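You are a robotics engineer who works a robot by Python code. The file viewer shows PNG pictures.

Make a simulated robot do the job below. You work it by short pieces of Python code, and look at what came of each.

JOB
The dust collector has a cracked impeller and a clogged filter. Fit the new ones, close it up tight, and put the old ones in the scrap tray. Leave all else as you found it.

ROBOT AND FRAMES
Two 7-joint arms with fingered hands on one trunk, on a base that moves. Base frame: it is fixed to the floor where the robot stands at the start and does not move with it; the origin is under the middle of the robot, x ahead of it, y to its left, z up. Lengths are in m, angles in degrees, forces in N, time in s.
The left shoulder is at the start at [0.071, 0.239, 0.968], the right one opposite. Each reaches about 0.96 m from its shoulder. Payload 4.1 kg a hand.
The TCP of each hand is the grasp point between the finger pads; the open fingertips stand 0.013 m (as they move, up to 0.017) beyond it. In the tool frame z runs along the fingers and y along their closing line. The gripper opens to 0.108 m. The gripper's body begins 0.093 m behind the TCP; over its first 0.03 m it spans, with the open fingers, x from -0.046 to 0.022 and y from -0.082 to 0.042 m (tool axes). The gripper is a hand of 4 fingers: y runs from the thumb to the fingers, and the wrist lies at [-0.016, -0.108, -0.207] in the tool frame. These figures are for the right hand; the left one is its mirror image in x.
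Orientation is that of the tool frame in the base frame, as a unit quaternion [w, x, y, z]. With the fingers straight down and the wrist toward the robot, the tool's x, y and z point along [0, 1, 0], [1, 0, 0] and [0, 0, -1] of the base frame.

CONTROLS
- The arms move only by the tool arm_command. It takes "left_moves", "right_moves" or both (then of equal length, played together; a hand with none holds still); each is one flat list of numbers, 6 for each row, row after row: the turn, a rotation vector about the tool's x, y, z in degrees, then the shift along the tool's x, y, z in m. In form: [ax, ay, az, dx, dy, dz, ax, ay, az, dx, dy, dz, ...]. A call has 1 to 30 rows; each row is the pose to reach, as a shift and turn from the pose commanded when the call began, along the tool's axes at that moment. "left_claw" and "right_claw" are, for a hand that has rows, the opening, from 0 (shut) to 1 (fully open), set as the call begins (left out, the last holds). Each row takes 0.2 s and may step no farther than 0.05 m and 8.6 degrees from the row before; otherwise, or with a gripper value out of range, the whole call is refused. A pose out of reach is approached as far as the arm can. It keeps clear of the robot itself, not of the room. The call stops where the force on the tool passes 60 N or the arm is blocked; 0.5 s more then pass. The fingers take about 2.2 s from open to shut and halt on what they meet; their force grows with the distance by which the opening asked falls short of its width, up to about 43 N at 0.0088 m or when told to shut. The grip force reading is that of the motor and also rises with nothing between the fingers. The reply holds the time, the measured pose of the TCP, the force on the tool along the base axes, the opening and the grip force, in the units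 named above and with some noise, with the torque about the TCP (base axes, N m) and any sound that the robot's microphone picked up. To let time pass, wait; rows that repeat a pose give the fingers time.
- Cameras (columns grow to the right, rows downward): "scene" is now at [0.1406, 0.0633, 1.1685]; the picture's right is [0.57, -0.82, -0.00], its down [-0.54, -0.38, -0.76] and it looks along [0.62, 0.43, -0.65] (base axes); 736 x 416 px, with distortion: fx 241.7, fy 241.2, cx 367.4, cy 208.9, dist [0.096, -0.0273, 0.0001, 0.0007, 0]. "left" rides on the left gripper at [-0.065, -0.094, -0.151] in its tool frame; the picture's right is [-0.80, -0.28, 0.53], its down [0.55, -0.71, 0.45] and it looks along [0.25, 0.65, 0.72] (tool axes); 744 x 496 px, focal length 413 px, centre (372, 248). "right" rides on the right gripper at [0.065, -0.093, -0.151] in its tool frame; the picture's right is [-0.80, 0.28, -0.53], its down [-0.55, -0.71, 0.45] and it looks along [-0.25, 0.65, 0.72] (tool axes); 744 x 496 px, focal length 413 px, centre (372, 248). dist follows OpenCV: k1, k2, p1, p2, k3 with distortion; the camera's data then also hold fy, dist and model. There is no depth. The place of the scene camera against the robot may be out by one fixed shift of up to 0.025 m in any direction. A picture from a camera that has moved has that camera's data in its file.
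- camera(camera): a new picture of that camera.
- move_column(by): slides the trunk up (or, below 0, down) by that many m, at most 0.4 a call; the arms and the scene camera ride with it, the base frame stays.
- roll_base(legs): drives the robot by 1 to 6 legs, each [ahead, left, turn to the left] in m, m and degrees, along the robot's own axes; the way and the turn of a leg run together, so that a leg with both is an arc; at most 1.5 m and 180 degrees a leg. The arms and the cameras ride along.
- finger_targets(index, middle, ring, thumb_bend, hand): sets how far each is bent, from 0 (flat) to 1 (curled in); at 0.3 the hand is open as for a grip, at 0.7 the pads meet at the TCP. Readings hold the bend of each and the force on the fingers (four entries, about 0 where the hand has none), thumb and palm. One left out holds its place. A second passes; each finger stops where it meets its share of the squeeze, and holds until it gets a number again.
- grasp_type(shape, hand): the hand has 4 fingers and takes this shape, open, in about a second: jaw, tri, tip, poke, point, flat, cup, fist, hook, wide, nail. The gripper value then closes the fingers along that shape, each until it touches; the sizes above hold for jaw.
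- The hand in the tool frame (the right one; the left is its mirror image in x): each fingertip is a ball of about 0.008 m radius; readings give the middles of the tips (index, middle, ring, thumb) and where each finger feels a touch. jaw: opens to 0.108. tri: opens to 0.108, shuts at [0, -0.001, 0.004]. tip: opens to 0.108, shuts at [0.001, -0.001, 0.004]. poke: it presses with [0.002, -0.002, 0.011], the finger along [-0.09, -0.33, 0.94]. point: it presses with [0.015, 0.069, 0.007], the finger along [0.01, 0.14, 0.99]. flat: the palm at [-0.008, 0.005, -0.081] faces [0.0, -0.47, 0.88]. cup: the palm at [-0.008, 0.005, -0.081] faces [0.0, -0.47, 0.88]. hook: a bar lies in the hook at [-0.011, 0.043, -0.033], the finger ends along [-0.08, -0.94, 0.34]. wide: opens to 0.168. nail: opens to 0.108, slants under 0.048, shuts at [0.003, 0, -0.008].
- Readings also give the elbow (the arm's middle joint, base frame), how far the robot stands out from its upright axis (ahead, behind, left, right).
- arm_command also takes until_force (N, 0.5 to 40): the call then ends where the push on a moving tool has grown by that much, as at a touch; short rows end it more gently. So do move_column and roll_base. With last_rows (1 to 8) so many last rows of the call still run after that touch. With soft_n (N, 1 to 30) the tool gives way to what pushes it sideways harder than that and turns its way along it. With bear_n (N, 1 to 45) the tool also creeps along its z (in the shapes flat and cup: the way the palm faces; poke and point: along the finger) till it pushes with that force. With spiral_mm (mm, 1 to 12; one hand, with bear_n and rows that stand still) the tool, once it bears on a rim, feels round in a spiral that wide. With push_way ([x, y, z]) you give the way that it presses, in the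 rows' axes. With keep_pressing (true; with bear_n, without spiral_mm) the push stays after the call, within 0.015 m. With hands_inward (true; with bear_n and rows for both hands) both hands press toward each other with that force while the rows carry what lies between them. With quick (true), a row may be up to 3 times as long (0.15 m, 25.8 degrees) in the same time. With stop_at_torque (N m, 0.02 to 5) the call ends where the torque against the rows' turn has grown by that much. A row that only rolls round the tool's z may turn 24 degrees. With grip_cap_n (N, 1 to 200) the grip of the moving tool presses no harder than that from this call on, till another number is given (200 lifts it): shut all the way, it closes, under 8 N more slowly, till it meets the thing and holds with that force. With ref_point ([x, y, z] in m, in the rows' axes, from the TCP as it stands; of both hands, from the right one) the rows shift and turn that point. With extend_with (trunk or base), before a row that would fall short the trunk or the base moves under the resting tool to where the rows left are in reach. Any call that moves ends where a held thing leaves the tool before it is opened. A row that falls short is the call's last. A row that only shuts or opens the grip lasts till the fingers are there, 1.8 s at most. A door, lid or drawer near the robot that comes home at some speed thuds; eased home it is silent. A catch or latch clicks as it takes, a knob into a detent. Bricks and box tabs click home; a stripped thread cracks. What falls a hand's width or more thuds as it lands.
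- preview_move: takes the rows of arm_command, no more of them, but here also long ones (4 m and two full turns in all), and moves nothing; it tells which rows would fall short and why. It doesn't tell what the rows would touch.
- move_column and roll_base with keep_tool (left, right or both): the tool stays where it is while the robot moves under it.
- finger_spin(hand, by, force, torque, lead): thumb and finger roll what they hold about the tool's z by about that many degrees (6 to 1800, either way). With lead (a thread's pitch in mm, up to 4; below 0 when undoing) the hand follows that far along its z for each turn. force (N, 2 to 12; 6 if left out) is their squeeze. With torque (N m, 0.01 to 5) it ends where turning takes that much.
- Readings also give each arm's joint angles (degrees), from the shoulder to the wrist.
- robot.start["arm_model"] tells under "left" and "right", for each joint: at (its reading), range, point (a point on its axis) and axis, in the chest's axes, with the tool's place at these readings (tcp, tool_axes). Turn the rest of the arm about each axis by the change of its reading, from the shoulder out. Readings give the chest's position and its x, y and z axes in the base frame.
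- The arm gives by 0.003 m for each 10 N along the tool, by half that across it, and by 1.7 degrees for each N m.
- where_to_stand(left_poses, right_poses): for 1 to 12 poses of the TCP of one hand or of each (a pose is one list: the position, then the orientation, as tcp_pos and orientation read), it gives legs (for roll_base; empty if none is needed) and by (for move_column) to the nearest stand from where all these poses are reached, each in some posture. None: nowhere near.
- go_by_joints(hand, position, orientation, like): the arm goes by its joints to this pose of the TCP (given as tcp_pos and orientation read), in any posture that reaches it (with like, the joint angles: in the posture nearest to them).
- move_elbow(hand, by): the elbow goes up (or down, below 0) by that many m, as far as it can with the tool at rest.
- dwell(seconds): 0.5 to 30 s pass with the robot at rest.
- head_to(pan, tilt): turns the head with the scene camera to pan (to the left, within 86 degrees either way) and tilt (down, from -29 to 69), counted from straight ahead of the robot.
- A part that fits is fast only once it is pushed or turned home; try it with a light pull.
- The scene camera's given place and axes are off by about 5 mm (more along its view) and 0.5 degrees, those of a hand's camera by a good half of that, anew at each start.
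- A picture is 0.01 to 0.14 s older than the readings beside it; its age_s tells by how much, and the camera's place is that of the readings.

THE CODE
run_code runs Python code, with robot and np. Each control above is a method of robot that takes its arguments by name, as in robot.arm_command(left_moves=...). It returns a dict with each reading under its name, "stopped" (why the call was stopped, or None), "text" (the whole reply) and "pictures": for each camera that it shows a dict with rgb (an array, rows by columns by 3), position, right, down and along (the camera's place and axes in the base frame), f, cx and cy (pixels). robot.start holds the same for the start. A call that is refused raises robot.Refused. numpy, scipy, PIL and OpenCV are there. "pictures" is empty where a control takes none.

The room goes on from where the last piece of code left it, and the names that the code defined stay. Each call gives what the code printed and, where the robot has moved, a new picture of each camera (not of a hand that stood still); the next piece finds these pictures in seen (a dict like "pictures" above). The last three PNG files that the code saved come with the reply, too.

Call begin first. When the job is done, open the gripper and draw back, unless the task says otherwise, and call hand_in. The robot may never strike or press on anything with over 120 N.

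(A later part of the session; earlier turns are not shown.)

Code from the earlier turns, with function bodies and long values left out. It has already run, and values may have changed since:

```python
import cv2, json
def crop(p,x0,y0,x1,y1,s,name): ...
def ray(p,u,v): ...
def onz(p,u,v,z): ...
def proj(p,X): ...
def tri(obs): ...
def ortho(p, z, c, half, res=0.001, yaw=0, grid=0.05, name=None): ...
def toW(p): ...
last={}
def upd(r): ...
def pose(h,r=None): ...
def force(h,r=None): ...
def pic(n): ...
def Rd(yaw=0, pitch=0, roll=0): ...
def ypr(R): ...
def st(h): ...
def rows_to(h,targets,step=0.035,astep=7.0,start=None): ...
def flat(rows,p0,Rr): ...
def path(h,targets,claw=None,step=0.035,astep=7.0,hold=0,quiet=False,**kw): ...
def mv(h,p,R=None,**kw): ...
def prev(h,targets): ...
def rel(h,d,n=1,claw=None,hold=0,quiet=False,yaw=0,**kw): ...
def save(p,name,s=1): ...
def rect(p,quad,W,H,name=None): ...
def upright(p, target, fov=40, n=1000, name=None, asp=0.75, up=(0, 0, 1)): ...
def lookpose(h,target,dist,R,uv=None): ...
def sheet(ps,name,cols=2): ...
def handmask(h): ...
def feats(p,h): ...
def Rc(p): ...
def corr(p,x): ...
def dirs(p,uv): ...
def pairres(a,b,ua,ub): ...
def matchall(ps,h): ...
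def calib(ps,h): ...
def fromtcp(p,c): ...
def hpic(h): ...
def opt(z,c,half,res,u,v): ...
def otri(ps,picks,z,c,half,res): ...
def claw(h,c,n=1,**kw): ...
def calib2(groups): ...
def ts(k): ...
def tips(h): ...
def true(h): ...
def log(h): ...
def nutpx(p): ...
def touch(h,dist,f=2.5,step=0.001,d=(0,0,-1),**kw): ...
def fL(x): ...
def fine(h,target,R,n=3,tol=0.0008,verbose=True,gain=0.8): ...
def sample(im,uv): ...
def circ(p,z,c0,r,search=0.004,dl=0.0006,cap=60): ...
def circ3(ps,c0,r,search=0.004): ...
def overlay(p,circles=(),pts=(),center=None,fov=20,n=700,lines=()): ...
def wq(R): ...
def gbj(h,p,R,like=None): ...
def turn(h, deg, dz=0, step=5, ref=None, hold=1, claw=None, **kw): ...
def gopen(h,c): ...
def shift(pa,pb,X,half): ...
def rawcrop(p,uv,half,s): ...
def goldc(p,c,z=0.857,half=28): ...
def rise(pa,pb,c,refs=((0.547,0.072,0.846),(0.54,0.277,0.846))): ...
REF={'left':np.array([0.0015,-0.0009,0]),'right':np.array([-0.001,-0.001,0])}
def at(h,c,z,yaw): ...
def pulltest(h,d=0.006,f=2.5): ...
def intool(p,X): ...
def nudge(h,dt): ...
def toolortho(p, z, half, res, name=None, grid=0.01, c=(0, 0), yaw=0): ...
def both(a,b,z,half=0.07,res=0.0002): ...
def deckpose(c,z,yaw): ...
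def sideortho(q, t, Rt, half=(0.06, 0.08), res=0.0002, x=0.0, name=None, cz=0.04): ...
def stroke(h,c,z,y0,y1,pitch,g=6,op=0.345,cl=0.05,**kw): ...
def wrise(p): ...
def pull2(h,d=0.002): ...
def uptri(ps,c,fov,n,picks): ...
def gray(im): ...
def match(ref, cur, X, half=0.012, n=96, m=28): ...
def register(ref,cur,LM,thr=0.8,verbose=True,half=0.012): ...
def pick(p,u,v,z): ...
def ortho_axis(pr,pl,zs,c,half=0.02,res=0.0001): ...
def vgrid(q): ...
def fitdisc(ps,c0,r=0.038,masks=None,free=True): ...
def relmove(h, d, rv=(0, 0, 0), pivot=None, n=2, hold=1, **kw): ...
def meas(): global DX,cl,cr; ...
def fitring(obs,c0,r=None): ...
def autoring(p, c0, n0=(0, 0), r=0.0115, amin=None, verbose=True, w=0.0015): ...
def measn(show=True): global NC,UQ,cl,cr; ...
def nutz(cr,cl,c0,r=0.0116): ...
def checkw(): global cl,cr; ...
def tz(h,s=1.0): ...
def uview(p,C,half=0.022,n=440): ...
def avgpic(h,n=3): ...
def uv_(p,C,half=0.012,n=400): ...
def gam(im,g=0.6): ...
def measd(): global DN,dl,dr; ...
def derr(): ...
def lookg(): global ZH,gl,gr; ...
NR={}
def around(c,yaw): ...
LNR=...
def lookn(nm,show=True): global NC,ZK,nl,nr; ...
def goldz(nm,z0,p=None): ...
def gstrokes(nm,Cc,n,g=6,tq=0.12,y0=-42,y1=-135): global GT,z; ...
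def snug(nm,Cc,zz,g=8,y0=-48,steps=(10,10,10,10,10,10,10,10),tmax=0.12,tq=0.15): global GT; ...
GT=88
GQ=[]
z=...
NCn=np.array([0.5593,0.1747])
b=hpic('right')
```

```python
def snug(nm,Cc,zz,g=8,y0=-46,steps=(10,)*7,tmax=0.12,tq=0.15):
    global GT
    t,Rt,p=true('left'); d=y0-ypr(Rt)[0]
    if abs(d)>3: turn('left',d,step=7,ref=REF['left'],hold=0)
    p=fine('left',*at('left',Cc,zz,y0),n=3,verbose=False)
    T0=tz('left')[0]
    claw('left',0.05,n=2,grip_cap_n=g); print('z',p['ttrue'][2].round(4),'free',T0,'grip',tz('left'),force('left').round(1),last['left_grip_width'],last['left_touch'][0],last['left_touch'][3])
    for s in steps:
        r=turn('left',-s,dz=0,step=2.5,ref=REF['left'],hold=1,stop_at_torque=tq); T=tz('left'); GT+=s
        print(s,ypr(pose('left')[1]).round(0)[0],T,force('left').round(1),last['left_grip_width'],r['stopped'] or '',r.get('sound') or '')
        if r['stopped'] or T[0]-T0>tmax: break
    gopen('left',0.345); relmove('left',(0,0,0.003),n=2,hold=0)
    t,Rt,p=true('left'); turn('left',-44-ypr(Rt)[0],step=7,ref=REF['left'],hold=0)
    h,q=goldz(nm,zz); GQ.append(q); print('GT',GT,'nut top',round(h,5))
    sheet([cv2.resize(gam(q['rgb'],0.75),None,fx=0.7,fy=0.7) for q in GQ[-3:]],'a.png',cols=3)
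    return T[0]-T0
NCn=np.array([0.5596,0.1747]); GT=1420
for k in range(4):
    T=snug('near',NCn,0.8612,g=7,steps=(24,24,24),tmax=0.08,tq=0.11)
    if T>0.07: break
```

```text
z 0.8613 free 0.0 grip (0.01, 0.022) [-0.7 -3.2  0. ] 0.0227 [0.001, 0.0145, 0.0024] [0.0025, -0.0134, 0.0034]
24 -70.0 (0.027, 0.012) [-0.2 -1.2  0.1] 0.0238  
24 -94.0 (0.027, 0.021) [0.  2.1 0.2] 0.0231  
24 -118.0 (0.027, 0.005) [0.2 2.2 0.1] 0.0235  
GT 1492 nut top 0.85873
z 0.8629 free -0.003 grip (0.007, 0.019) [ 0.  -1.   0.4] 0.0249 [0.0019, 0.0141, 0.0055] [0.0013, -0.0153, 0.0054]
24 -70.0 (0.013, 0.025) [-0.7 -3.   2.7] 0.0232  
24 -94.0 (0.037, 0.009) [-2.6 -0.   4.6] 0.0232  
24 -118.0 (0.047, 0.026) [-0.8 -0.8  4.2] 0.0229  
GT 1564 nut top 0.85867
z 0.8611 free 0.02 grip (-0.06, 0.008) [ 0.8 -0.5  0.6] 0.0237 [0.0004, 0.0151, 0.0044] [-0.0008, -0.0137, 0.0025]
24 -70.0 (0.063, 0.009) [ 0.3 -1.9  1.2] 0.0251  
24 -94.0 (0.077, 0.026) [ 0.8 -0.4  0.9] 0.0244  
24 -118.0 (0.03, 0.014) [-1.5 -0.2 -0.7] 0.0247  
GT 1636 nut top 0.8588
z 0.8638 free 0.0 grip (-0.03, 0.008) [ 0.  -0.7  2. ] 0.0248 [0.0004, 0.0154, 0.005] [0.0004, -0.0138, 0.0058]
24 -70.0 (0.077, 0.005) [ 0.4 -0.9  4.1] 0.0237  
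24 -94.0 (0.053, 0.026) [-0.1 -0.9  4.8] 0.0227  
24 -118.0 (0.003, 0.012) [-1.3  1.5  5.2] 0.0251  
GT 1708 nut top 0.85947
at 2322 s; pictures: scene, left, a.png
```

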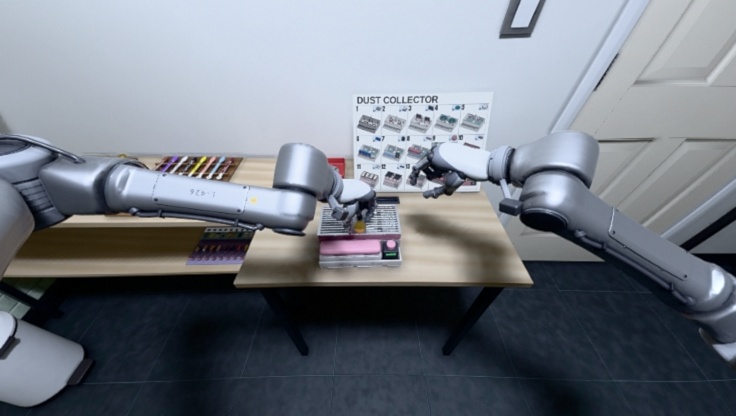

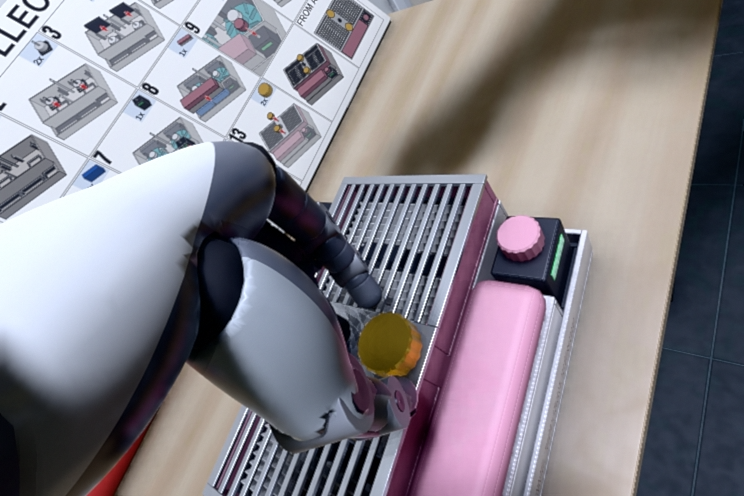

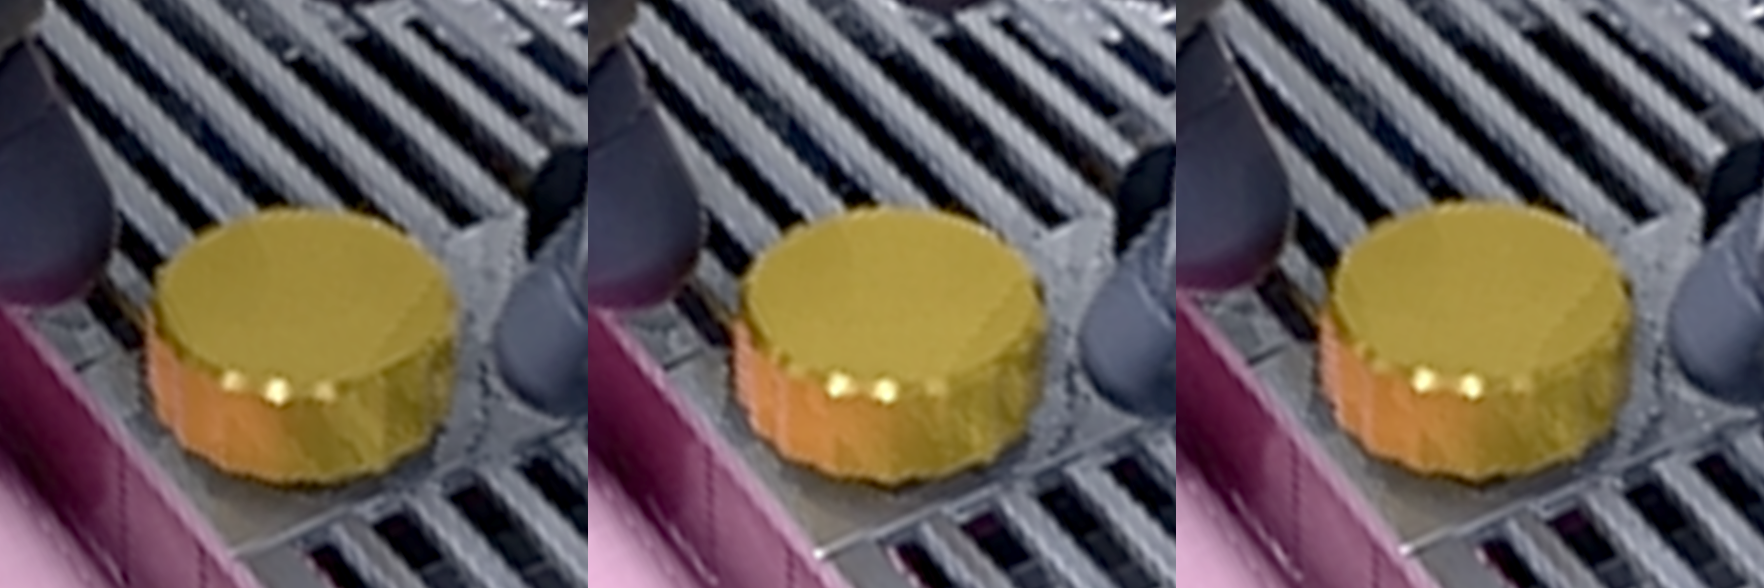

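```python
def setgrip(Cc,yaw=-46):
    fine('left',*at('left',Cc,0.864,yaw),n=3,verbose=False)
    r=rel('left',(0,0,-0.008),n=12,until_force=1.6,quiet=True); t0=true('left')[0]
    relmove('left',(0,0,0.0016),n=2)
    for i in range(2):
        p=hpic('left'); zz=p['ttrue'][2]-0.0012
        c,s=circ(p,zz,(p['ttrue']+p['Rtrue']@np.array([0.0006,-0.002,0]))[:2],0.0138,0.004); ct=intool(p,c); d=ct[:2]-np.array([0.0004,-0.0022])
        print('touch z',t0[2].round(4),bool(r['stopped']),'now',p['ttrue'].round(4),'nut in tool',(ct*1000).round(1),force('left').round(1),last['left_finger forces'])
        if np.linalg.norm(d)<0.0007: break
        nudge('left',(d[0],d[1],0))
    return p
def snug2(nm,g=10,steps=(6,)*8,tmax=0.14,tq=0.18):
    global GT
    q0=goldz(nm,0.859)[1]
    T0=tz('left')[0]
    claw('left',0.05,n=2,grip_cap_n=g); print('free',T0,'grip',tz('left'),force('left').round(1),last['left_grip_width'],last['left_touch'][0],last['left_touch'][3])
    for s in steps:
        r=turn('left',-s,dz=0,step=1.5,ref=(0.0008,-0.0005,0),hold=1,stop_at_torque=tq); T=tz('left'); GT+=s
        print(s,ypr(pose('left')[1]).round(0)[0],T,force('left').round(1),last['left_grip_width'],r['stopped'] or '',r.get('sound') or '')
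        if r['stopped'] or T[0]>tmax: break
    gopen('left',0.345); relmove('left',(0,0,0.004),n=2,hold=0)
    t,Rt,p=true('left'); d=-44-ypr(Rt)[0]
    if abs(d)>3: turn('left',d,step=7,ref=REF['left'],hold=0)
    h,q=goldz(nm,0.859); print('nut top',round(h,5))
    sheet([gam(q0['rgb'],0.75),gam(q['rgb'],0.75)],'a.png',cols=2)
    return T[0]
relmove('left',(0,0,0.02),n=3)
r=upd(robot.move_elbow(hand='left',by=-0.10)); print(last['left_joint angles'])
p=setgrip(NCn); save(toolortho(p,-0.0012,0.028,0.0001,grid=0.005),'b.png')
snug2('near')
```

```text
[59.5, 45.6, -63.5, 127.3, 47.3, -70.6, 48.1]
touch z 0.8582 True now [0.5568 0.1723 0.8601] nut in tool [ 0.7 -1.5  1.2] [-0.4  0.2 -0.5] [0.1, 0.0, 0.0, 0.0, 0.0, 0.1]
touch z 0.8582 True now [0.5567 0.1721 0.8601] nut in tool [ 0.7 -1.9  1.2] [-0.3  1.   0.4] [0.0, 0.1, 0.0, 0.0, 0.1, 0.0]
free -0.02 grip (-0.007, 0.009) [-2.3  0.  -1.7] 0.0236 [-0.0004, 0.0142, 0.0028] [0.0022, -0.0146, 0.0018]
6 -52.0 (0.017, 0.017) [-0.5  1.6  0.1] 0.0229  
6 -58.0 (0.02, 0.014) [-0.6 -0.1  0.5] 0.0223  
6 -64.0 (0.083, 0.017) [-0.2  1.5  1.5] 0.0223  
6 -70.0 (0.107, 0.021) [-2.5  1.6  2.4] 0.0224  
6 -76.0 (0.083, 0.012) [-5.   1.4  0.9] 0.0224  
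6 -82.0 (0.12, 0.014) [-5.8  2.1  0.4] 0.0224  
6 -88.0 (0.127, 0.012) [-6.   2.7  0.6] 0.0224  
6 -94.0 (0.127, 0.039) [-5.5  3.3  0.3] 0.0219  
nut top 0.85884
at 2362 s; pictures: scene, b.png, a.png
```

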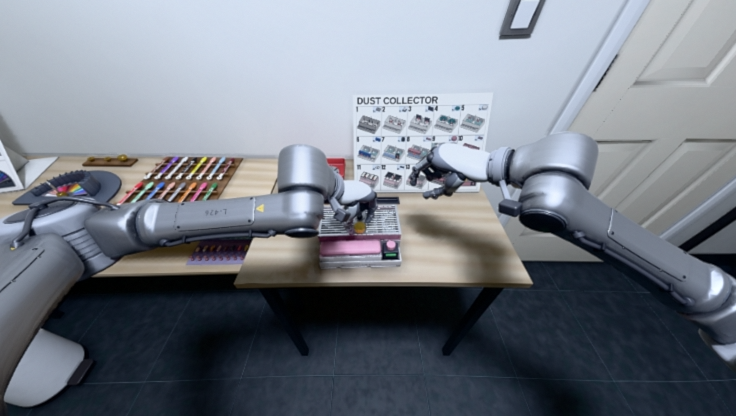

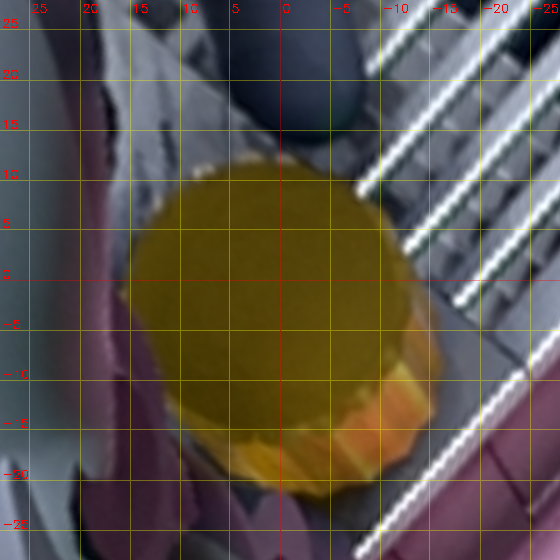

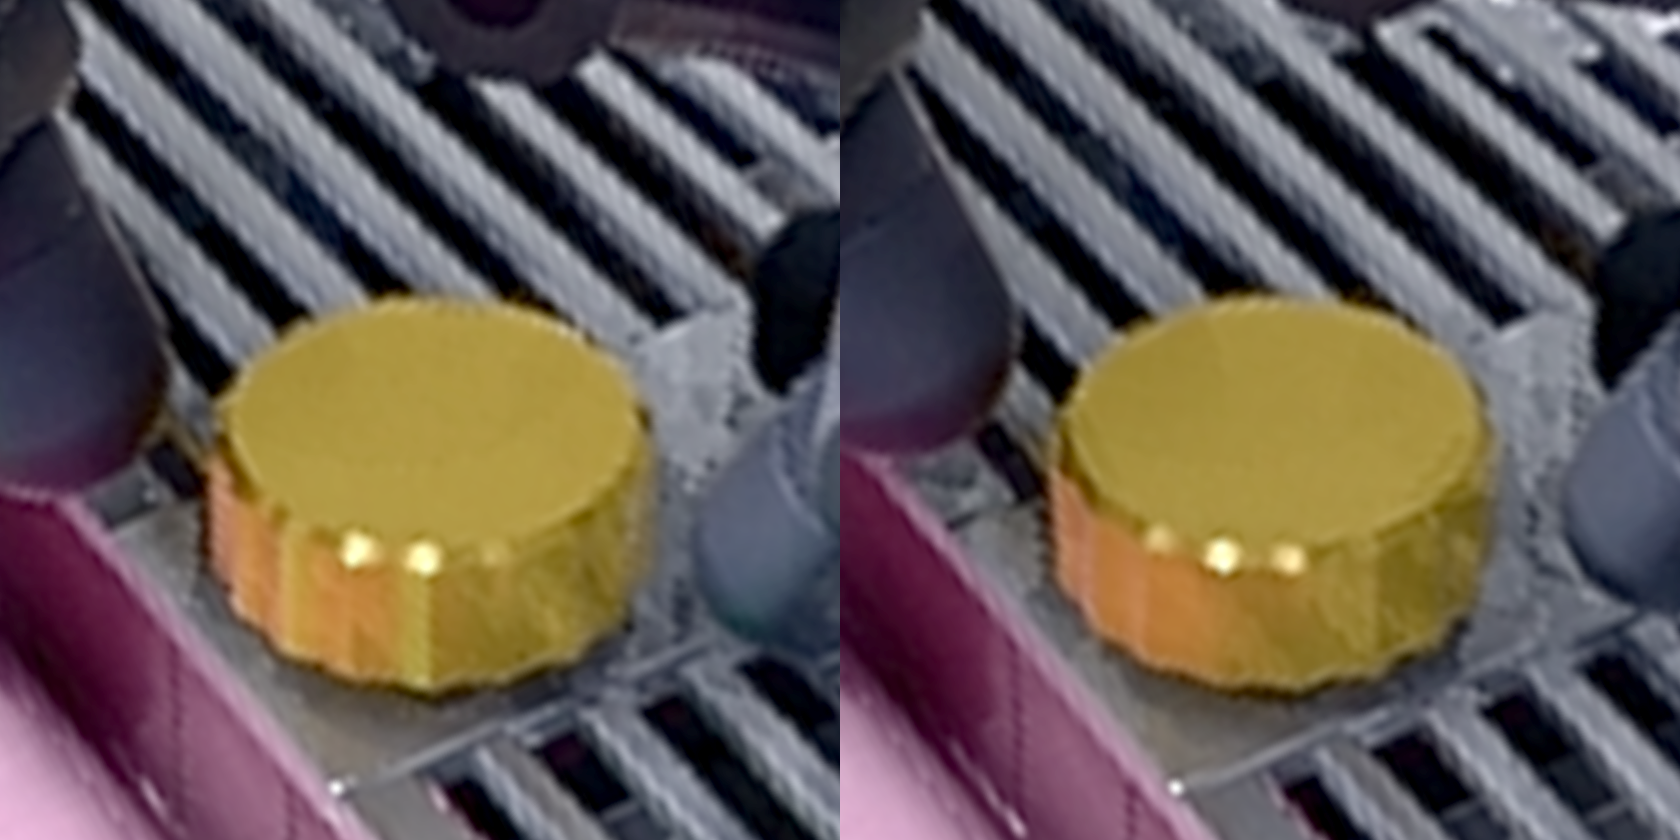

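```python
def snug2(nm,g=13,steps=(4,)*6,tmax=0.15,tq=0.19):
    global GT
    q0=goldz(nm,0.859)[1]
    T0=tz('left')[0]
    claw('left',0.05,n=2,grip_cap_n=g); print('free',T0,'grip',tz('left'),force('left').round(1),last['left_grip_width'],last['left_touch'][0],last['left_touch'][3])
    for s in steps:
        r=turn('left',-s,dz=0,step=1.5,ref=(0.0008,-0.0005,0),hold=1,stop_at_torque=tq); T=tz('left'); GT+=s
        print(s,ypr(pose('left')[1]).round(0)[0],T,force('left').round(1),last['left_grip_width'],r['stopped'] or '',r.get('sound') or '')
        if r['stopped'] or T[0]>tmax or np.linalg.norm(force('left')[:2])>4.5: break
    gopen('left',0.345); relmove('left',(0,0,0.004),n=2,hold=0)
    t,Rt,p=true('left'); d=-44-ypr(Rt)[0]
    if abs(d)>3: turn('left',d,step=7,ref=REF['left'],hold=0)
    h,q=goldz(nm,0.859); print('nut top',round(h,5))
    sheet([gam(q0['rgb'],0.75),gam(q['rgb'],0.75)],'a.png',cols=2)
    return T[0]
p=setgrip(np.array([0.5584,0.1740]))
snug2('near')
```

```text
touch z 0.8582 True now [0.5573 0.173  0.8613] nut in tool [ 1.1 -1.4  1.2] [-0.   0.7  0. ] [0.0, 0.0, 0.0, 0.1, 0.0, 0.0]
touch z 0.8582 True now [0.5596 0.1721 0.8605] nut in tool [ 0.5 -2.8  1.2] [-0.3  0.6  0. ] [0.0, 0.0, 0.0, 0.0, 0.1, 0.0]
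free 0.0 grip (0.0, 0.008) [-0.8 -0.6  0.6] 0.0216 [-0.0002, 0.014, 0.0033] [0.0006, -0.0144, 0.0024]
4 -50.0 (0.017, 0.009) [-0.2 -2.4 -0.2] 0.0217  
4 -54.0 (0.017, 0.009) [-1.3 -2.   0.9] 0.0217  
4 -58.0 (0.077, 0.012) [-3.1 -2.1  0.4] 0.0221  
4 -62.0 (0.133, 0.025) [-5.6 -0.8 -0.5] 0.021  
nut top 0.85893
at 2388 s; pictures: scene, a.png
```

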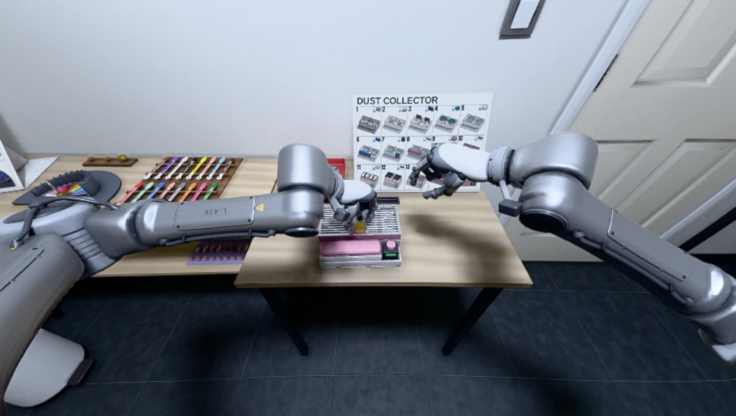

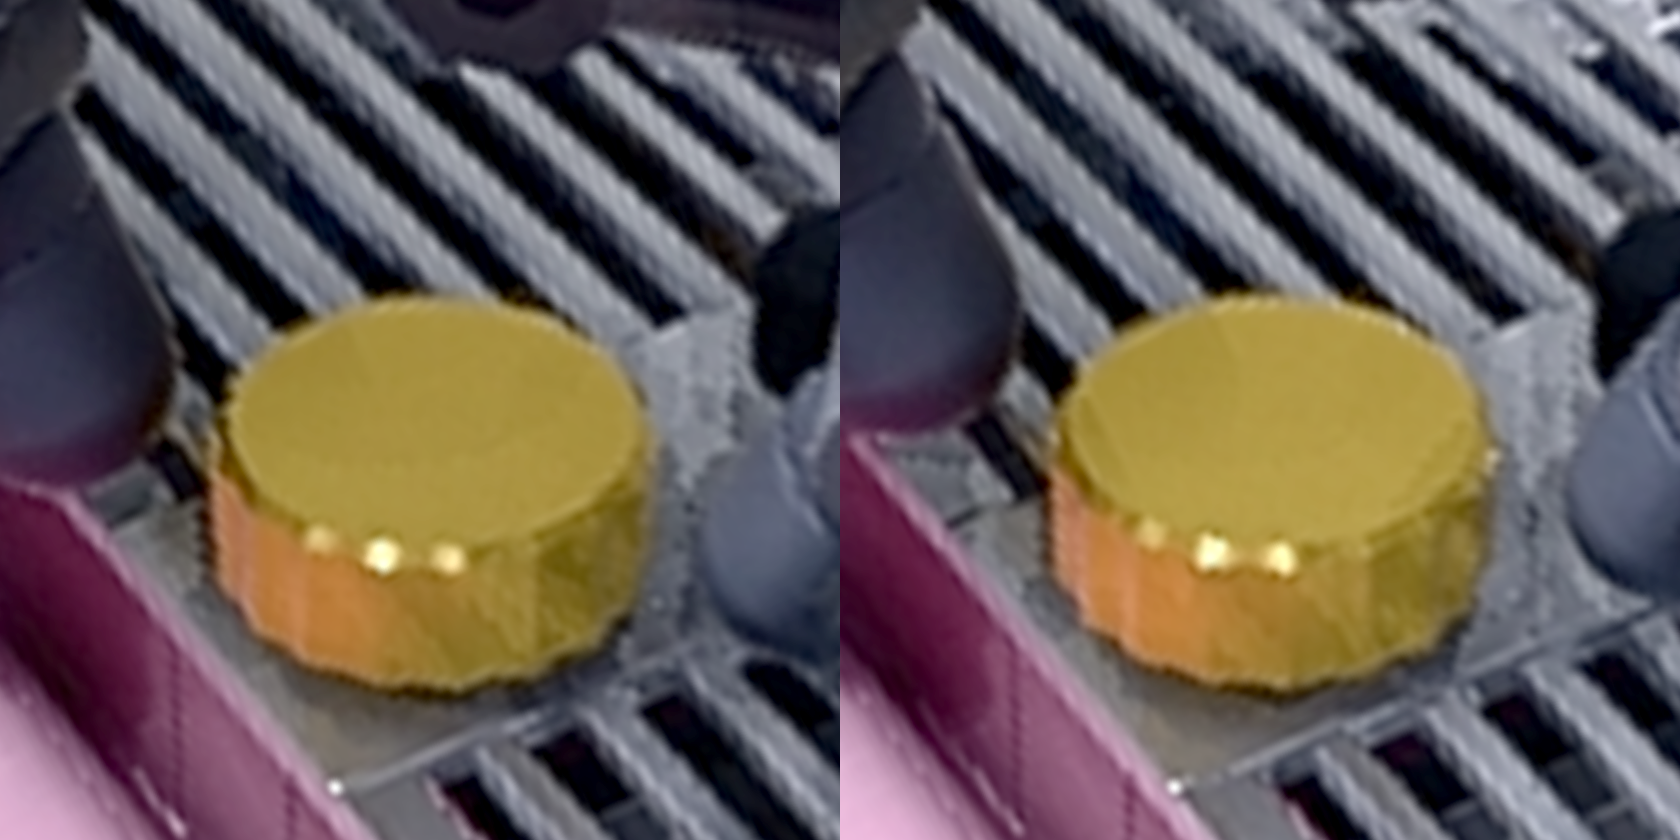

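```python
def snug3(nm,g=14,steps=(4,4,3,3,3,3,3,3),tmax=0.165,tq=0.2):
    qs=[goldz(nm,0.859)[1]]
    claw('left',0.05,n=2,grip_cap_n=g); print('grip',tz('left'),force('left').round(1),last['left_grip_width'],last['left_touch'][0],last['left_touch'][3])
    for s in steps:
        F=force('left'); d=np.r_[F[:2]*0.00018,0] if np.linalg.norm(F[:2])>1.2 else np.zeros(3)
        Rm=pose('left')[1]; dt=Rm.T@d; rows=[]
        for i in (1,2,3,3): rows+=[0,0,s*i/3,*(dt*i/3)]
        r=upd(robot.arm_command(left_moves=[float(v) for v in rows],ref_point=[0.0008,-0.0005,0],stop_at_torque=tq)); T=tz('left')
        print(s,ypr(pose('left')[1]).round(0)[0],T,force('left').round(1),last['left_grip_width'],r['stopped'] or '',r.get('sound') or '')
        qs.append(goldz(nm,0.859)[1])
        if r['stopped'] or T[0]>tmax or np.linalg.norm(force('left')[:2])>5: break
    gopen('left',0.345); relmove('left',(0,0,0.004),n=2,hold=0)
    h,q=goldz(nm,0.859); print('nut top',round(h,5)); qs.append(q)
    sheet([gam(q['rgb'],0.75)[470:720,190:690] for q in qs],'a.png',cols=3)
p=setgrip(np.array([0.5584,0.1740]))
snug3('near')
```

```text
touch z 0.8593 True now [0.5575 0.1725 0.861 ] nut in tool [ 1.7 -1.7  1.2] [ 0.5 -1.2 -0.2] [0.1, 0.0, 0.0, 0.0, 0.0, 0.0]
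touch z 0.8593 True now [0.5579 0.1722 0.8612] nut in tool [ 0.6 -2.2  1.2] [-0.5 -0.9 -0.5] [0.0, 0.0, 0.0, 0.1, 0.0, 0.0]
grip (0.077, 0.017) [-0.4  1.1  0.7] 0.0243 [-0.0012, 0.0153, 0.0024] [0.0026, -0.0141, 0.0031]
4 -50.0 (0.077, 0.009) [-2.5  1.4  0.4] 0.024  
4 -55.0 (-0.007, 0.04) [-4.8 -1.5 -0.2] 0.0229  
nut top 0.85881
at 2404 s; pictures: scene, left, a.png
```

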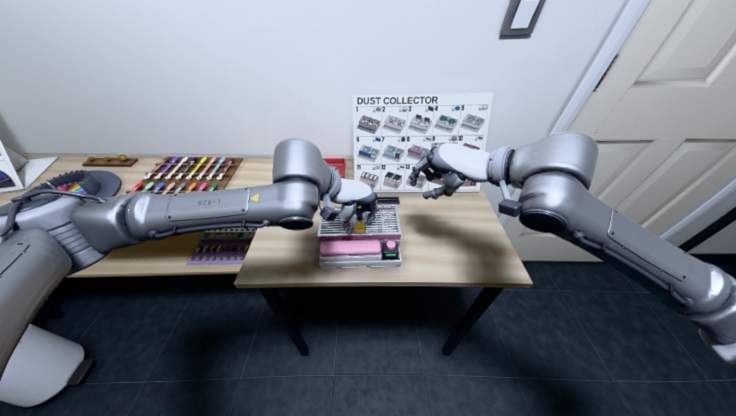

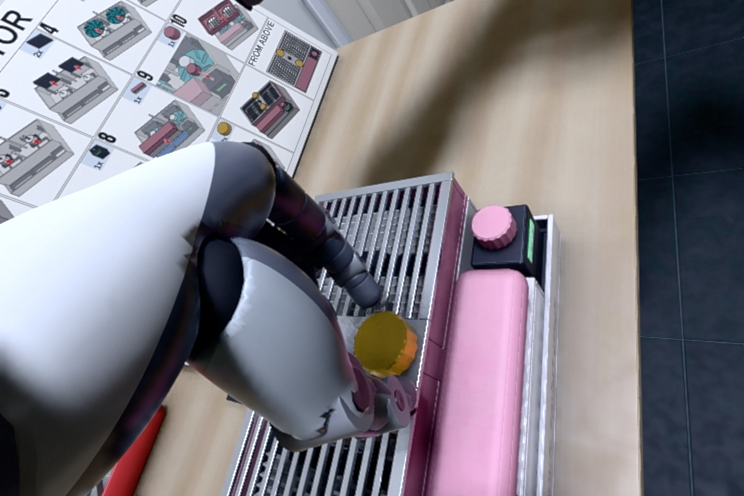

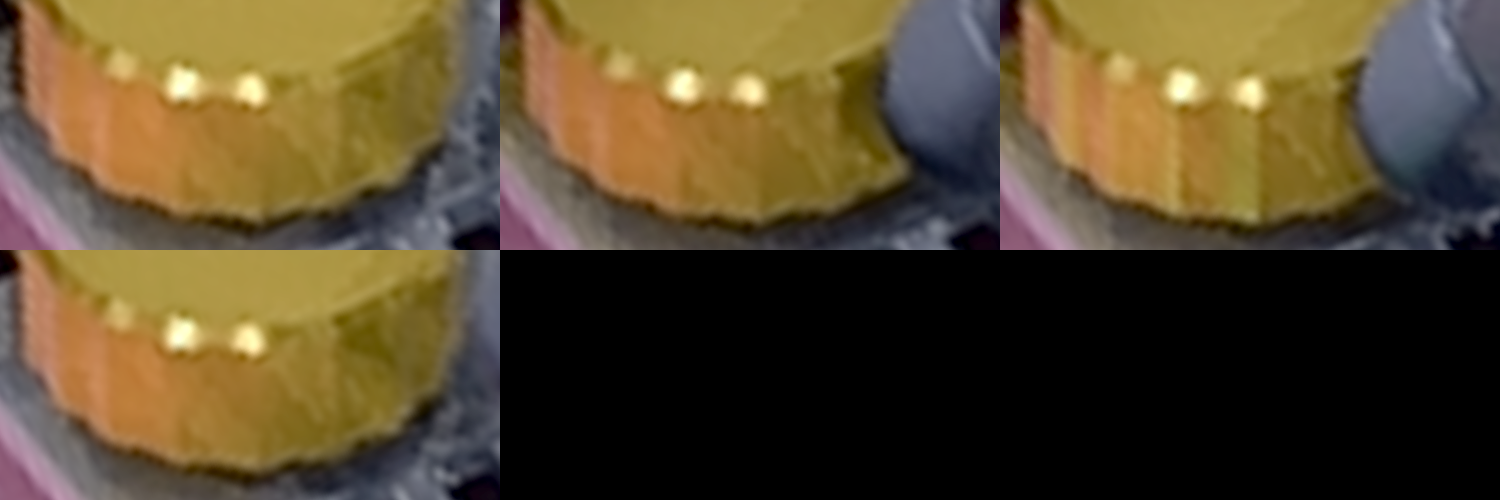

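```python
relmove('left',(0,0,0.03),n=4)
mv('left',at('left',np.array([0.6312,0.1772]),0.89,-46)[0],Rd(-46),step=0.02)
p=setgrip(np.array([0.6312,0.1772]))
snug2('far',g=12,steps=(4,4,4,4,4,4),tmax=0.13,tq=0.17)
```

```text
left t 2407.4 p [0.6311 0.1747 0.8907] ypr [-46.4  -0.2  -0.5] F [0.8 0.2 0.8] T [-0.01 -0.01  0.  ] w 0.038 gf 0.0 ff [0.0, 0.0, 0.0, 0.1, 0.1, 0.0] stop None
touch z 0.8595 True now [0.6304 0.1746 0.861 ] nut in tool [ 1.6 -0.9  1.2] [0.2 0.4 0.3] [0.1, 0.0, 0.1, 0.0, 0.0, 0.1]
touch z 0.8595 True now [0.6316 0.1756 0.8604] nut in tool [-0.1 -2.   1.2] [-0.1 -0.8 -0.1] [0.0, 0.0, 0.0, 0.1, 0.0, 0.0]
free -0.007 grip (-0.027, 0.012) [-0.8  1.1 -1.2] 0.0224 [-0.0003, 0.0148, 0.0032] [0.0002, -0.0139, 0.0026]
4 -50.0 (0.023, 0.017) [-0.8  1.7 -2. ] 0.0221  
4 -54.0 (0.053, 0.009) [-0.8  1.4 -0.7] 0.0221  
4 -58.0 (0.053, 0.012) [-0.4  1.8  0.3] 0.0217  
4 -62.0 (0.03, 0.008) [-0.5  1.  -0.2] 0.0211  
4 -66.0 (0.03, 0.029) [-1.7  0.9 -0.4] 0.0211  
4 -70.0 (0.063, 0.005) [-0.2 -0.  -1.1] 0.0225  
nut top 0.85844
at 2440 s; pictures: scene, left, a.png
```

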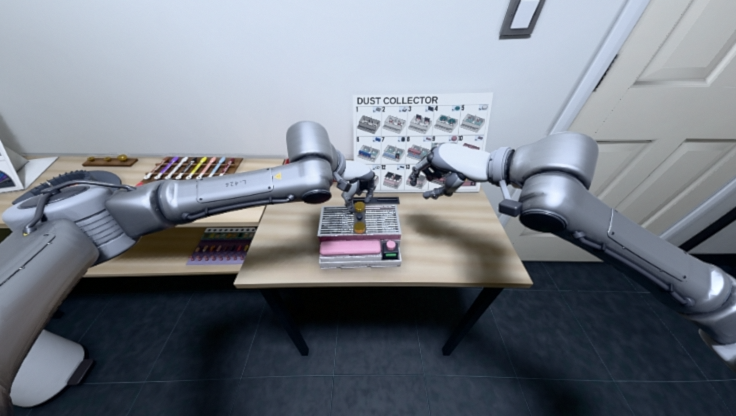

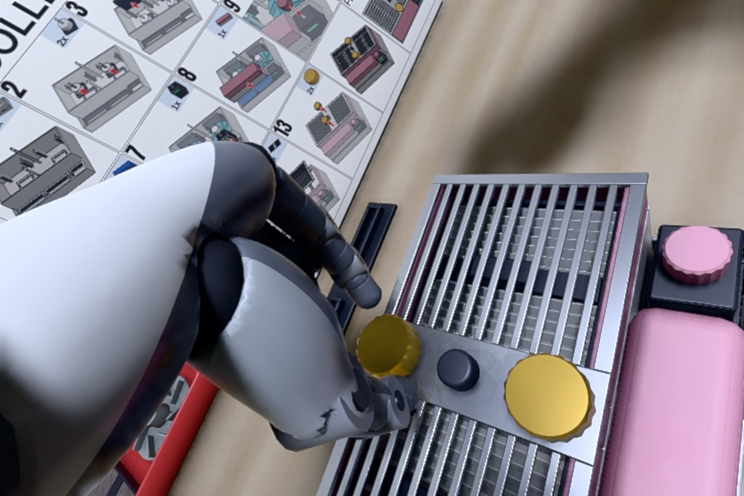

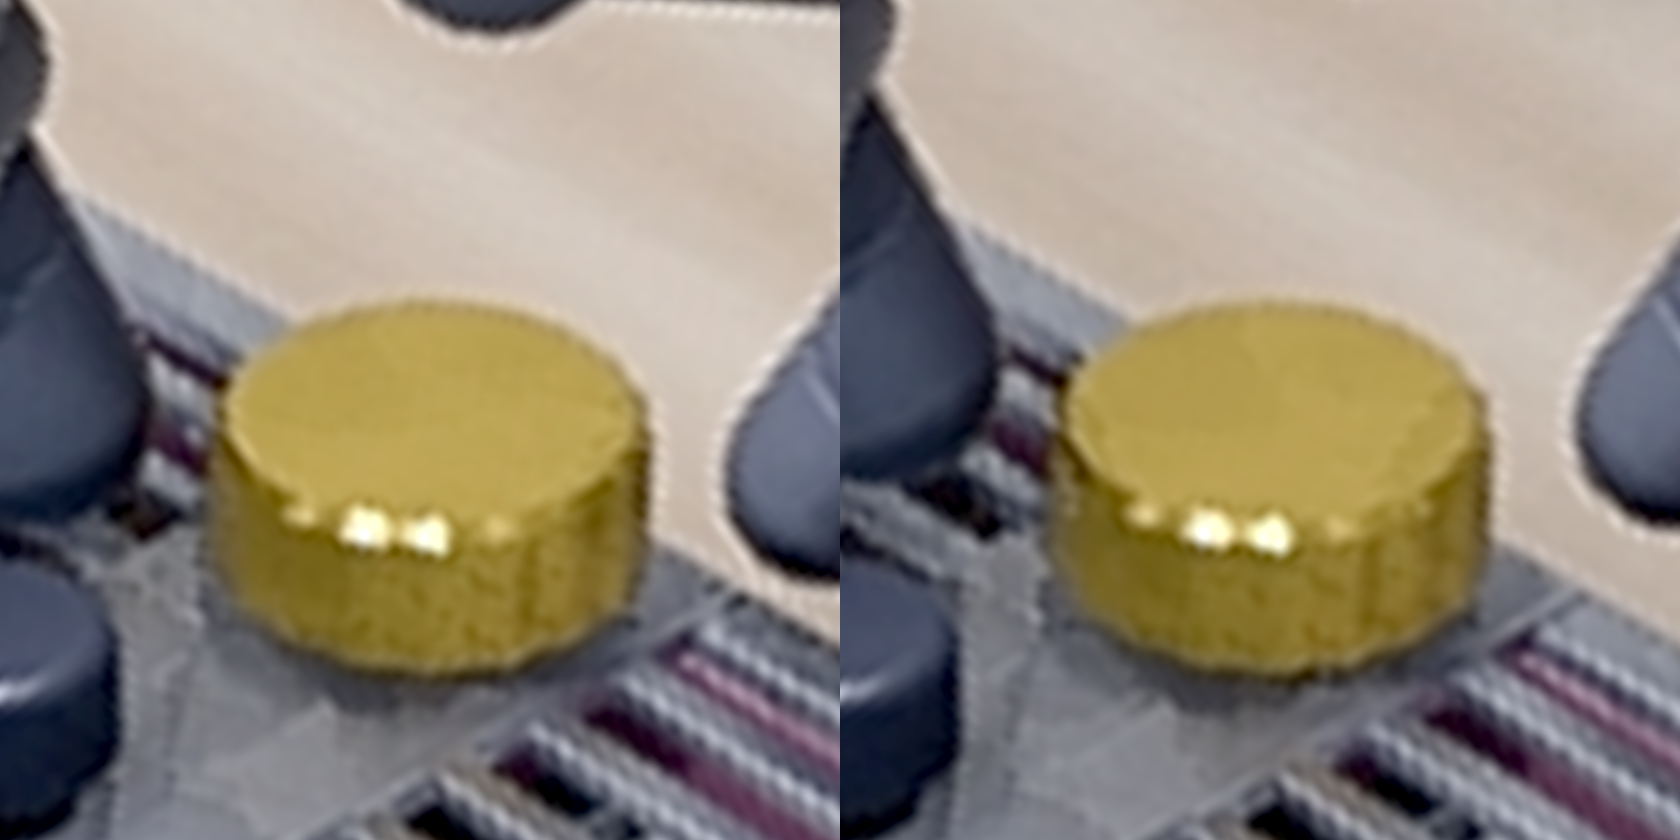

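```python
def snug4(nm,g=13,steps=(5,)*7,tmax=0.14,tq=0.18):
    qs=[goldz(nm,0.859)[1]]
    claw('left',0.05,n=2,grip_cap_n=g); print('grip',tz('left'),force('left').round(1),last['left_grip_width'],last['left_touch'][0],last['left_touch'][3],last['left_finger forces'])
    qs.append(goldz(nm,0.859)[1])
    for s in steps:
        r=turn('left',-s,dz=0,step=1.5,ref=(0.0008,-0.0005,0),hold=1,stop_at_torque=tq); T=tz('left')
        print(s,ypr(pose('left')[1]).round(0)[0],T,force('left').round(1),last['left_grip_width'],np.array(last['left_fingertips'])[[0,3],0],r['stopped'] or '',r.get('sound') or '')
        qs.append(goldz(nm,0.859)[1])
        if r['stopped'] or T[0]>tmax or np.linalg.norm(force('left')[:2])>5.5: break
    gopen('left',0.345); relmove('left',(0,0,0.004),n=2,hold=0)
    t,Rt,p=true('left'); d=-44-ypr(Rt)[0]
    if abs(d)>3: turn('left',d,step=7,ref=REF['left'],hold=0)
    h,q=goldz(nm,0.859); print('nut top',round(h,5)); qs.append(q)
    ims=[gam(q['rgb'],0.75)[470:720,190:690].copy() for q in qs]
    for im in ims: cv2.line(im,(200,0),(200,30),(255,0,0),1)
    sheet(ims,'a.png',cols=3)
p=setgrip(np.array([0.6318,0.1772]))
snug4('far')
```

```text
touch z 0.8595 True now [0.6325 0.1766 0.8601] nut in tool [-0.8 -0.8  1.2] [0.4 0.6 0.5] [0.0, 0.0, 0.2, 0.1, 0.0, 0.1]
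touch z 0.8595 True now [0.6308 0.1744 0.8597] nut in tool [ 0.2 -1.9  1.2] [-0.8 -1.4  0.9] [0.0, 0.0, 0.0, 0.0, 0.0, 0.0]
grip (0.033, 0.017) [-0.2  2.  -0.3] 0.0226 [-0.0007, 0.0133, 0.0039] [0.0019, -0.0151, 0.0017] [11.8, 0.1, 0.1, 0.0, 12.6, 0.0]
5 -51.0 (0.063, 0.009) [-0.1  1.8  0.3] 0.0221 [-0.0009  0.0012]  
5 -56.0 (0.063, 0.026) [-0.8  1.9 -1. ] 0.0222 [-0.0002  0.0012]  
5 -61.0 (0.067, 0.009) [ 0.   2.5 -0.8] 0.0222 [-0.0002  0.0012]  
5 -66.0 (0.063, 0.005) [-0.4  1.5 -0.9] 0.0222 [-0.0002  0.0012]  
5 -71.0 (0.073, 0.021) [-0.5  0.6  0.6] 0.0217 [-0.0002  0.0016]  
5 -76.0 (0.09, 0.008) [-0.9  2.2  0.7] 0.0219 [-0.0007  0.0016]  
5 -80.0 (0.113, 0.012) [-0.3  1.6  0. ] 0.0217 [-0.0007  0.0016]  
nut top 0.85835
at 2476 s; pictures: scene, a.png
```

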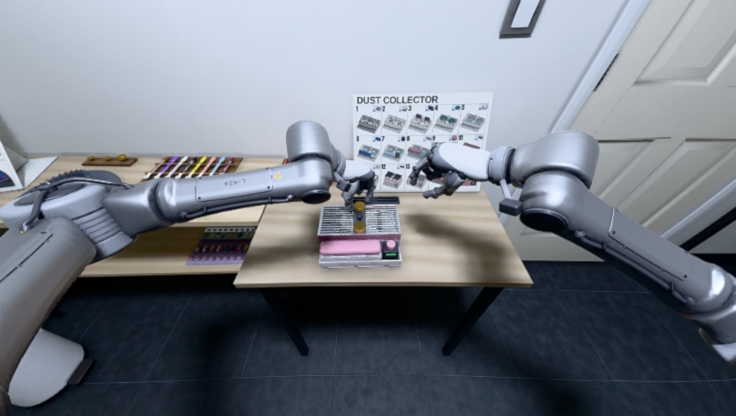

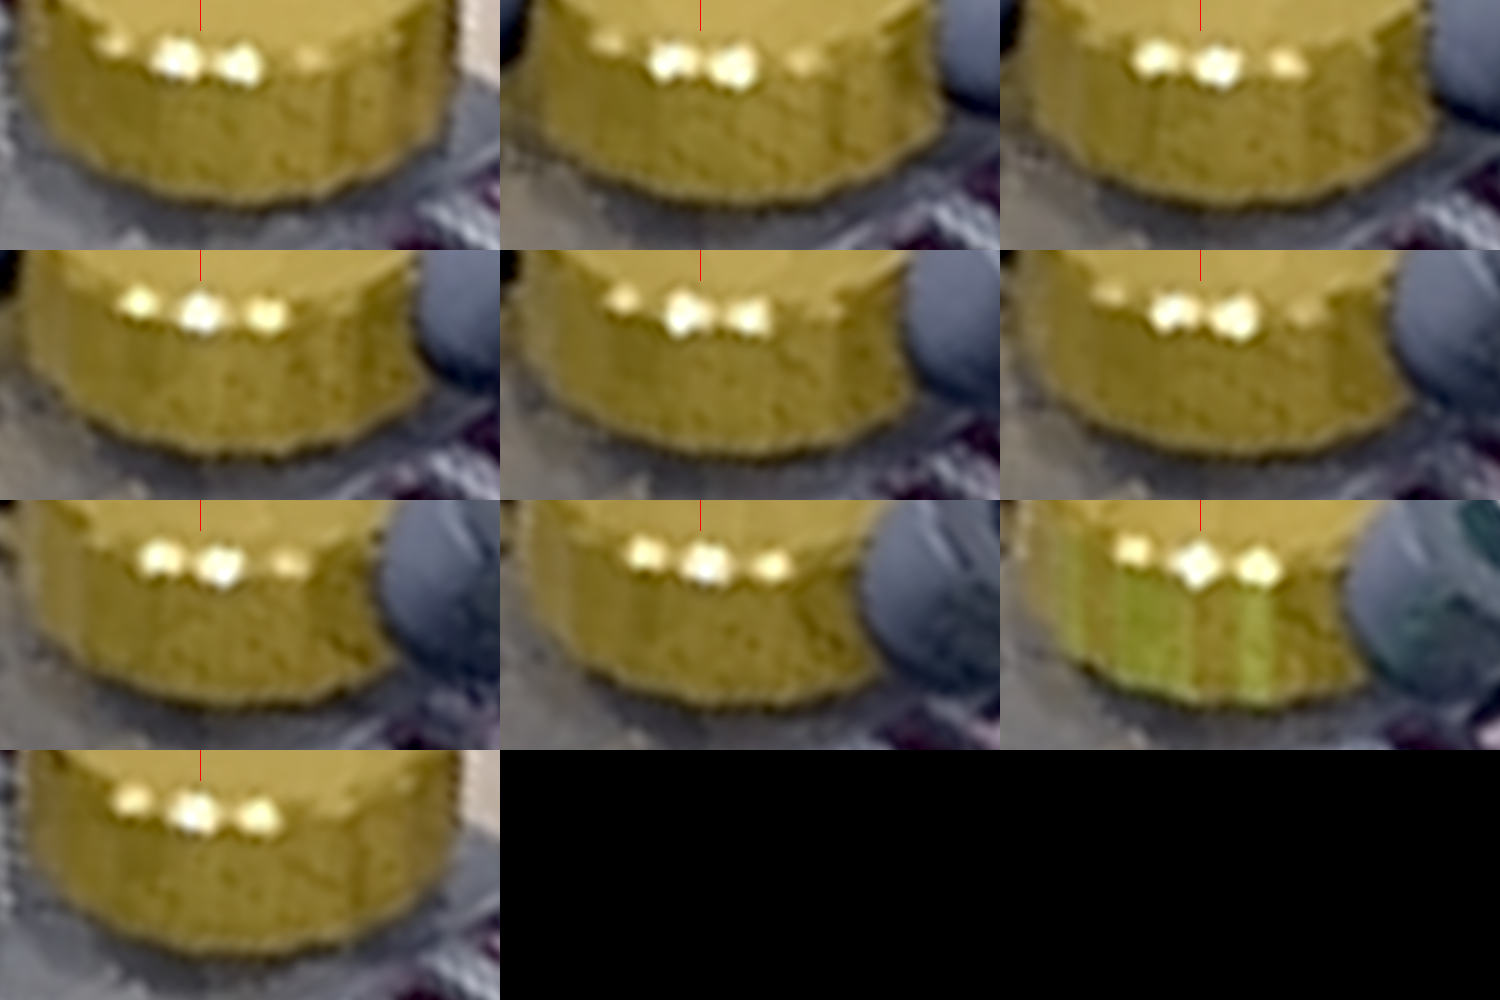

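```python
p=setgrip(np.array([0.6313,0.1765]))
snug4('far',g=14,steps=(4,)*7,tmax=0.16,tq=0.2)
```

```text
touch z 0.8591 True now [0.6301 0.1736 0.8614] nut in tool [ 0.9 -2.1  1.2] [ 0.2 -0.3  0.1] [0.1, 0.0, 0.0, 0.1, 0.0, 0.0]
grip (-0.003, 0.009) [-0.9  0.4 -0.5] 0.0237 [-0.0005, 0.0142, 0.0029] [0.0012, -0.0151, 0.003] [7.2, 0.0, 0.0, 0.1, 7.9, 0.0]
4 -50.0 (0.027, 0.009) [-1.   0.3 -0.1] 0.0235 [-0.0005  0.001 ]  
4 -54.0 (-0.01, 0.022) [-1.9 -0.8 -0.2] 0.0237 [-0.0005  0.0006]  
4 -58.0 (0.063, 0.012) [-3.8 -1.   0.9] 0.0233 [-0.0002  0.0006]  
4 -62.0 (0.033, 0.019) [-3.7  0.7 10.7] 0.0193 [-0.0011  0.0001]  
4 -66.0 (0.153, 0.005) [-3.4  0.4 10.5] 0.0191 [-0.0004  0.0001]  
4 -70.0 (0.167, 0.019) [-4.9  0.2  9.4] 0.0186 [-0.0004 -0.0006]  
nut top 0.85843
at 2506 s; pictures: scene, left, a.png
```

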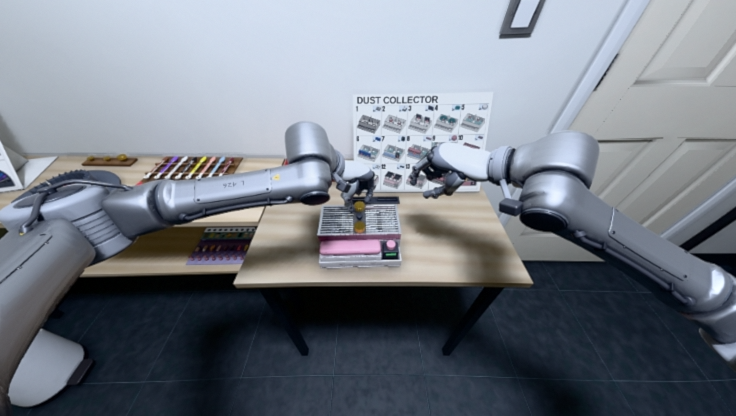

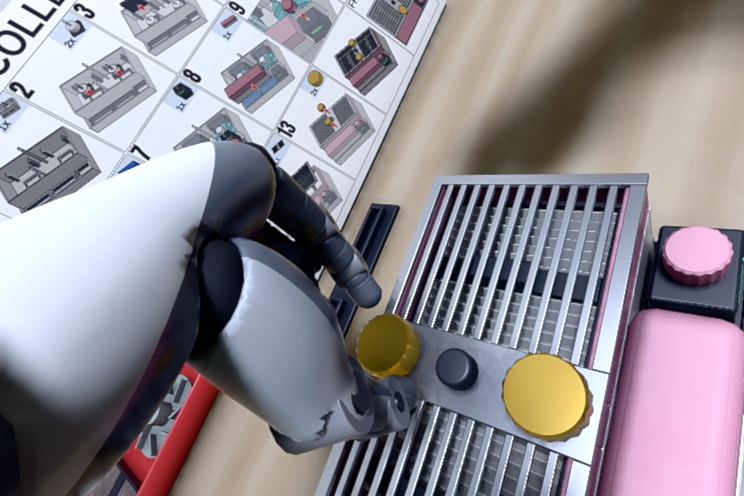

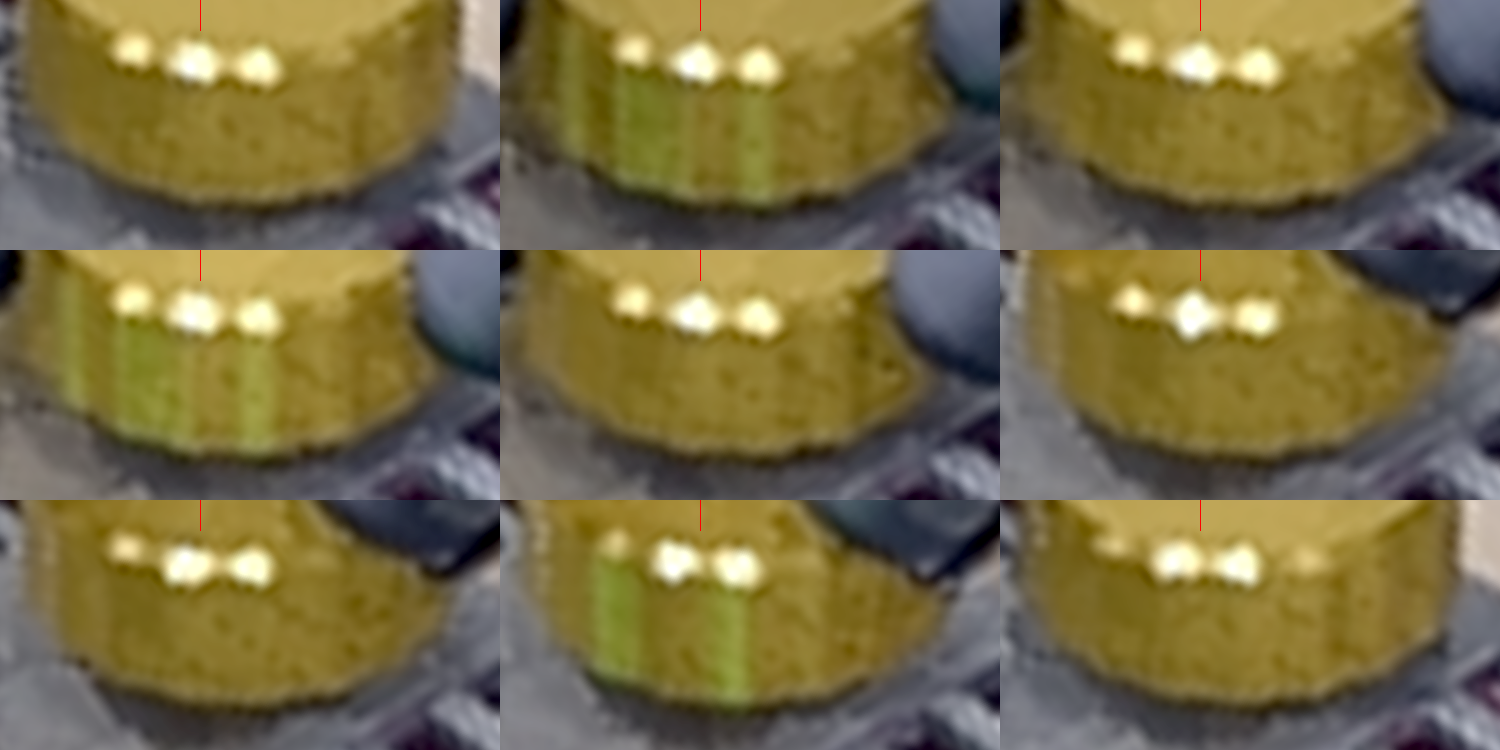

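```python
relmove('left',(0,0,0.03),n=4)
mv('left',at('left',np.array([0.5584,0.1740]),0.89,-46)[0],Rd(-46),step=0.02)
p=setgrip(np.array([0.5584,0.1740]))
relmove('left',(0,0,-0.0007),n=1); print(true('left')[0],force('left').round(1),last['left_finger forces'])
snug4('near',g=12,steps=(4,)*7,tmax=0.14,tq=0.19)
```

```text
left t 2508.7 p [0.5563 0.173  0.8894] ypr [-46.2  -0.4  -0.2] F [-0.3  0.  -0.4] T [-0.01 -0.03  0.  ] w 0.0397 gf 0.0 ff [0.0, 0.1, 0.1, 0.0, 0.1, 0.1] stop None
touch z 0.8592 True now [0.5579 0.1708 0.8611] nut in tool [ 1.4 -2.6  1.2] [-0.  -0.8  0.1] [0.0, 0.0, 0.0, 0.0, 0.0, 0.1]
touch z 0.8592 True now [0.5609 0.1715 0.86  ] nut in tool [ 0.1 -3.3  1.2] [-0.1 -0.1  0.1] [0.0, 0.0, 0.0, 0.0, 0.0, 0.1]
[0.5589 0.1724 0.8604] [ 0.8 -0.8  0.1] [0.1, 0.0, 0.0, 0.1, 0.0, 0.0]
grip (-0.013, 0.021) [-1.2 -0.5 -0.5] 0.0229 [0.0016, 0.0143, 0.0042] [0.0023, -0.0144, 0.0031] [11.3, 0.1, 0.0, 0.0, 11.0, 0.0]
4 -50.0 (0.053, 0.009) [ 1.2 -1.  -0.4] 0.0235 [0.0004 0.0016]  
4 -54.0 (0.027, 0.017) [ 0.1 -0.2  0.1] 0.023 [0.0004 0.0006]  
4 -58.0 (0.033, 0.021) [ 0.2 -1.1 -0.3] 0.0224 [-0.0005  0.0011]  
4 -62.0 (0.12, 0.014) [-0.6 -2.1  0.1] 0.0221 [-0.0005  0.0011]  
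4 -66.0 (0.093, 0.009) [ 2.5 -1.7  0.4] 0.022 [-0.0005  0.0011]  
4 -70.0 (0.093, 0.017) [ 3.  -0.3  0.2] 0.0225 [-0.0005  0.0011]  
4 -74.0 (0.14, 0.008) [ 5.2 -1.3  0. ] 0.0223 [-0.0005  0.001 ]  
nut top 0.85874
at 2544 s; pictures: scene, left, a.png
```

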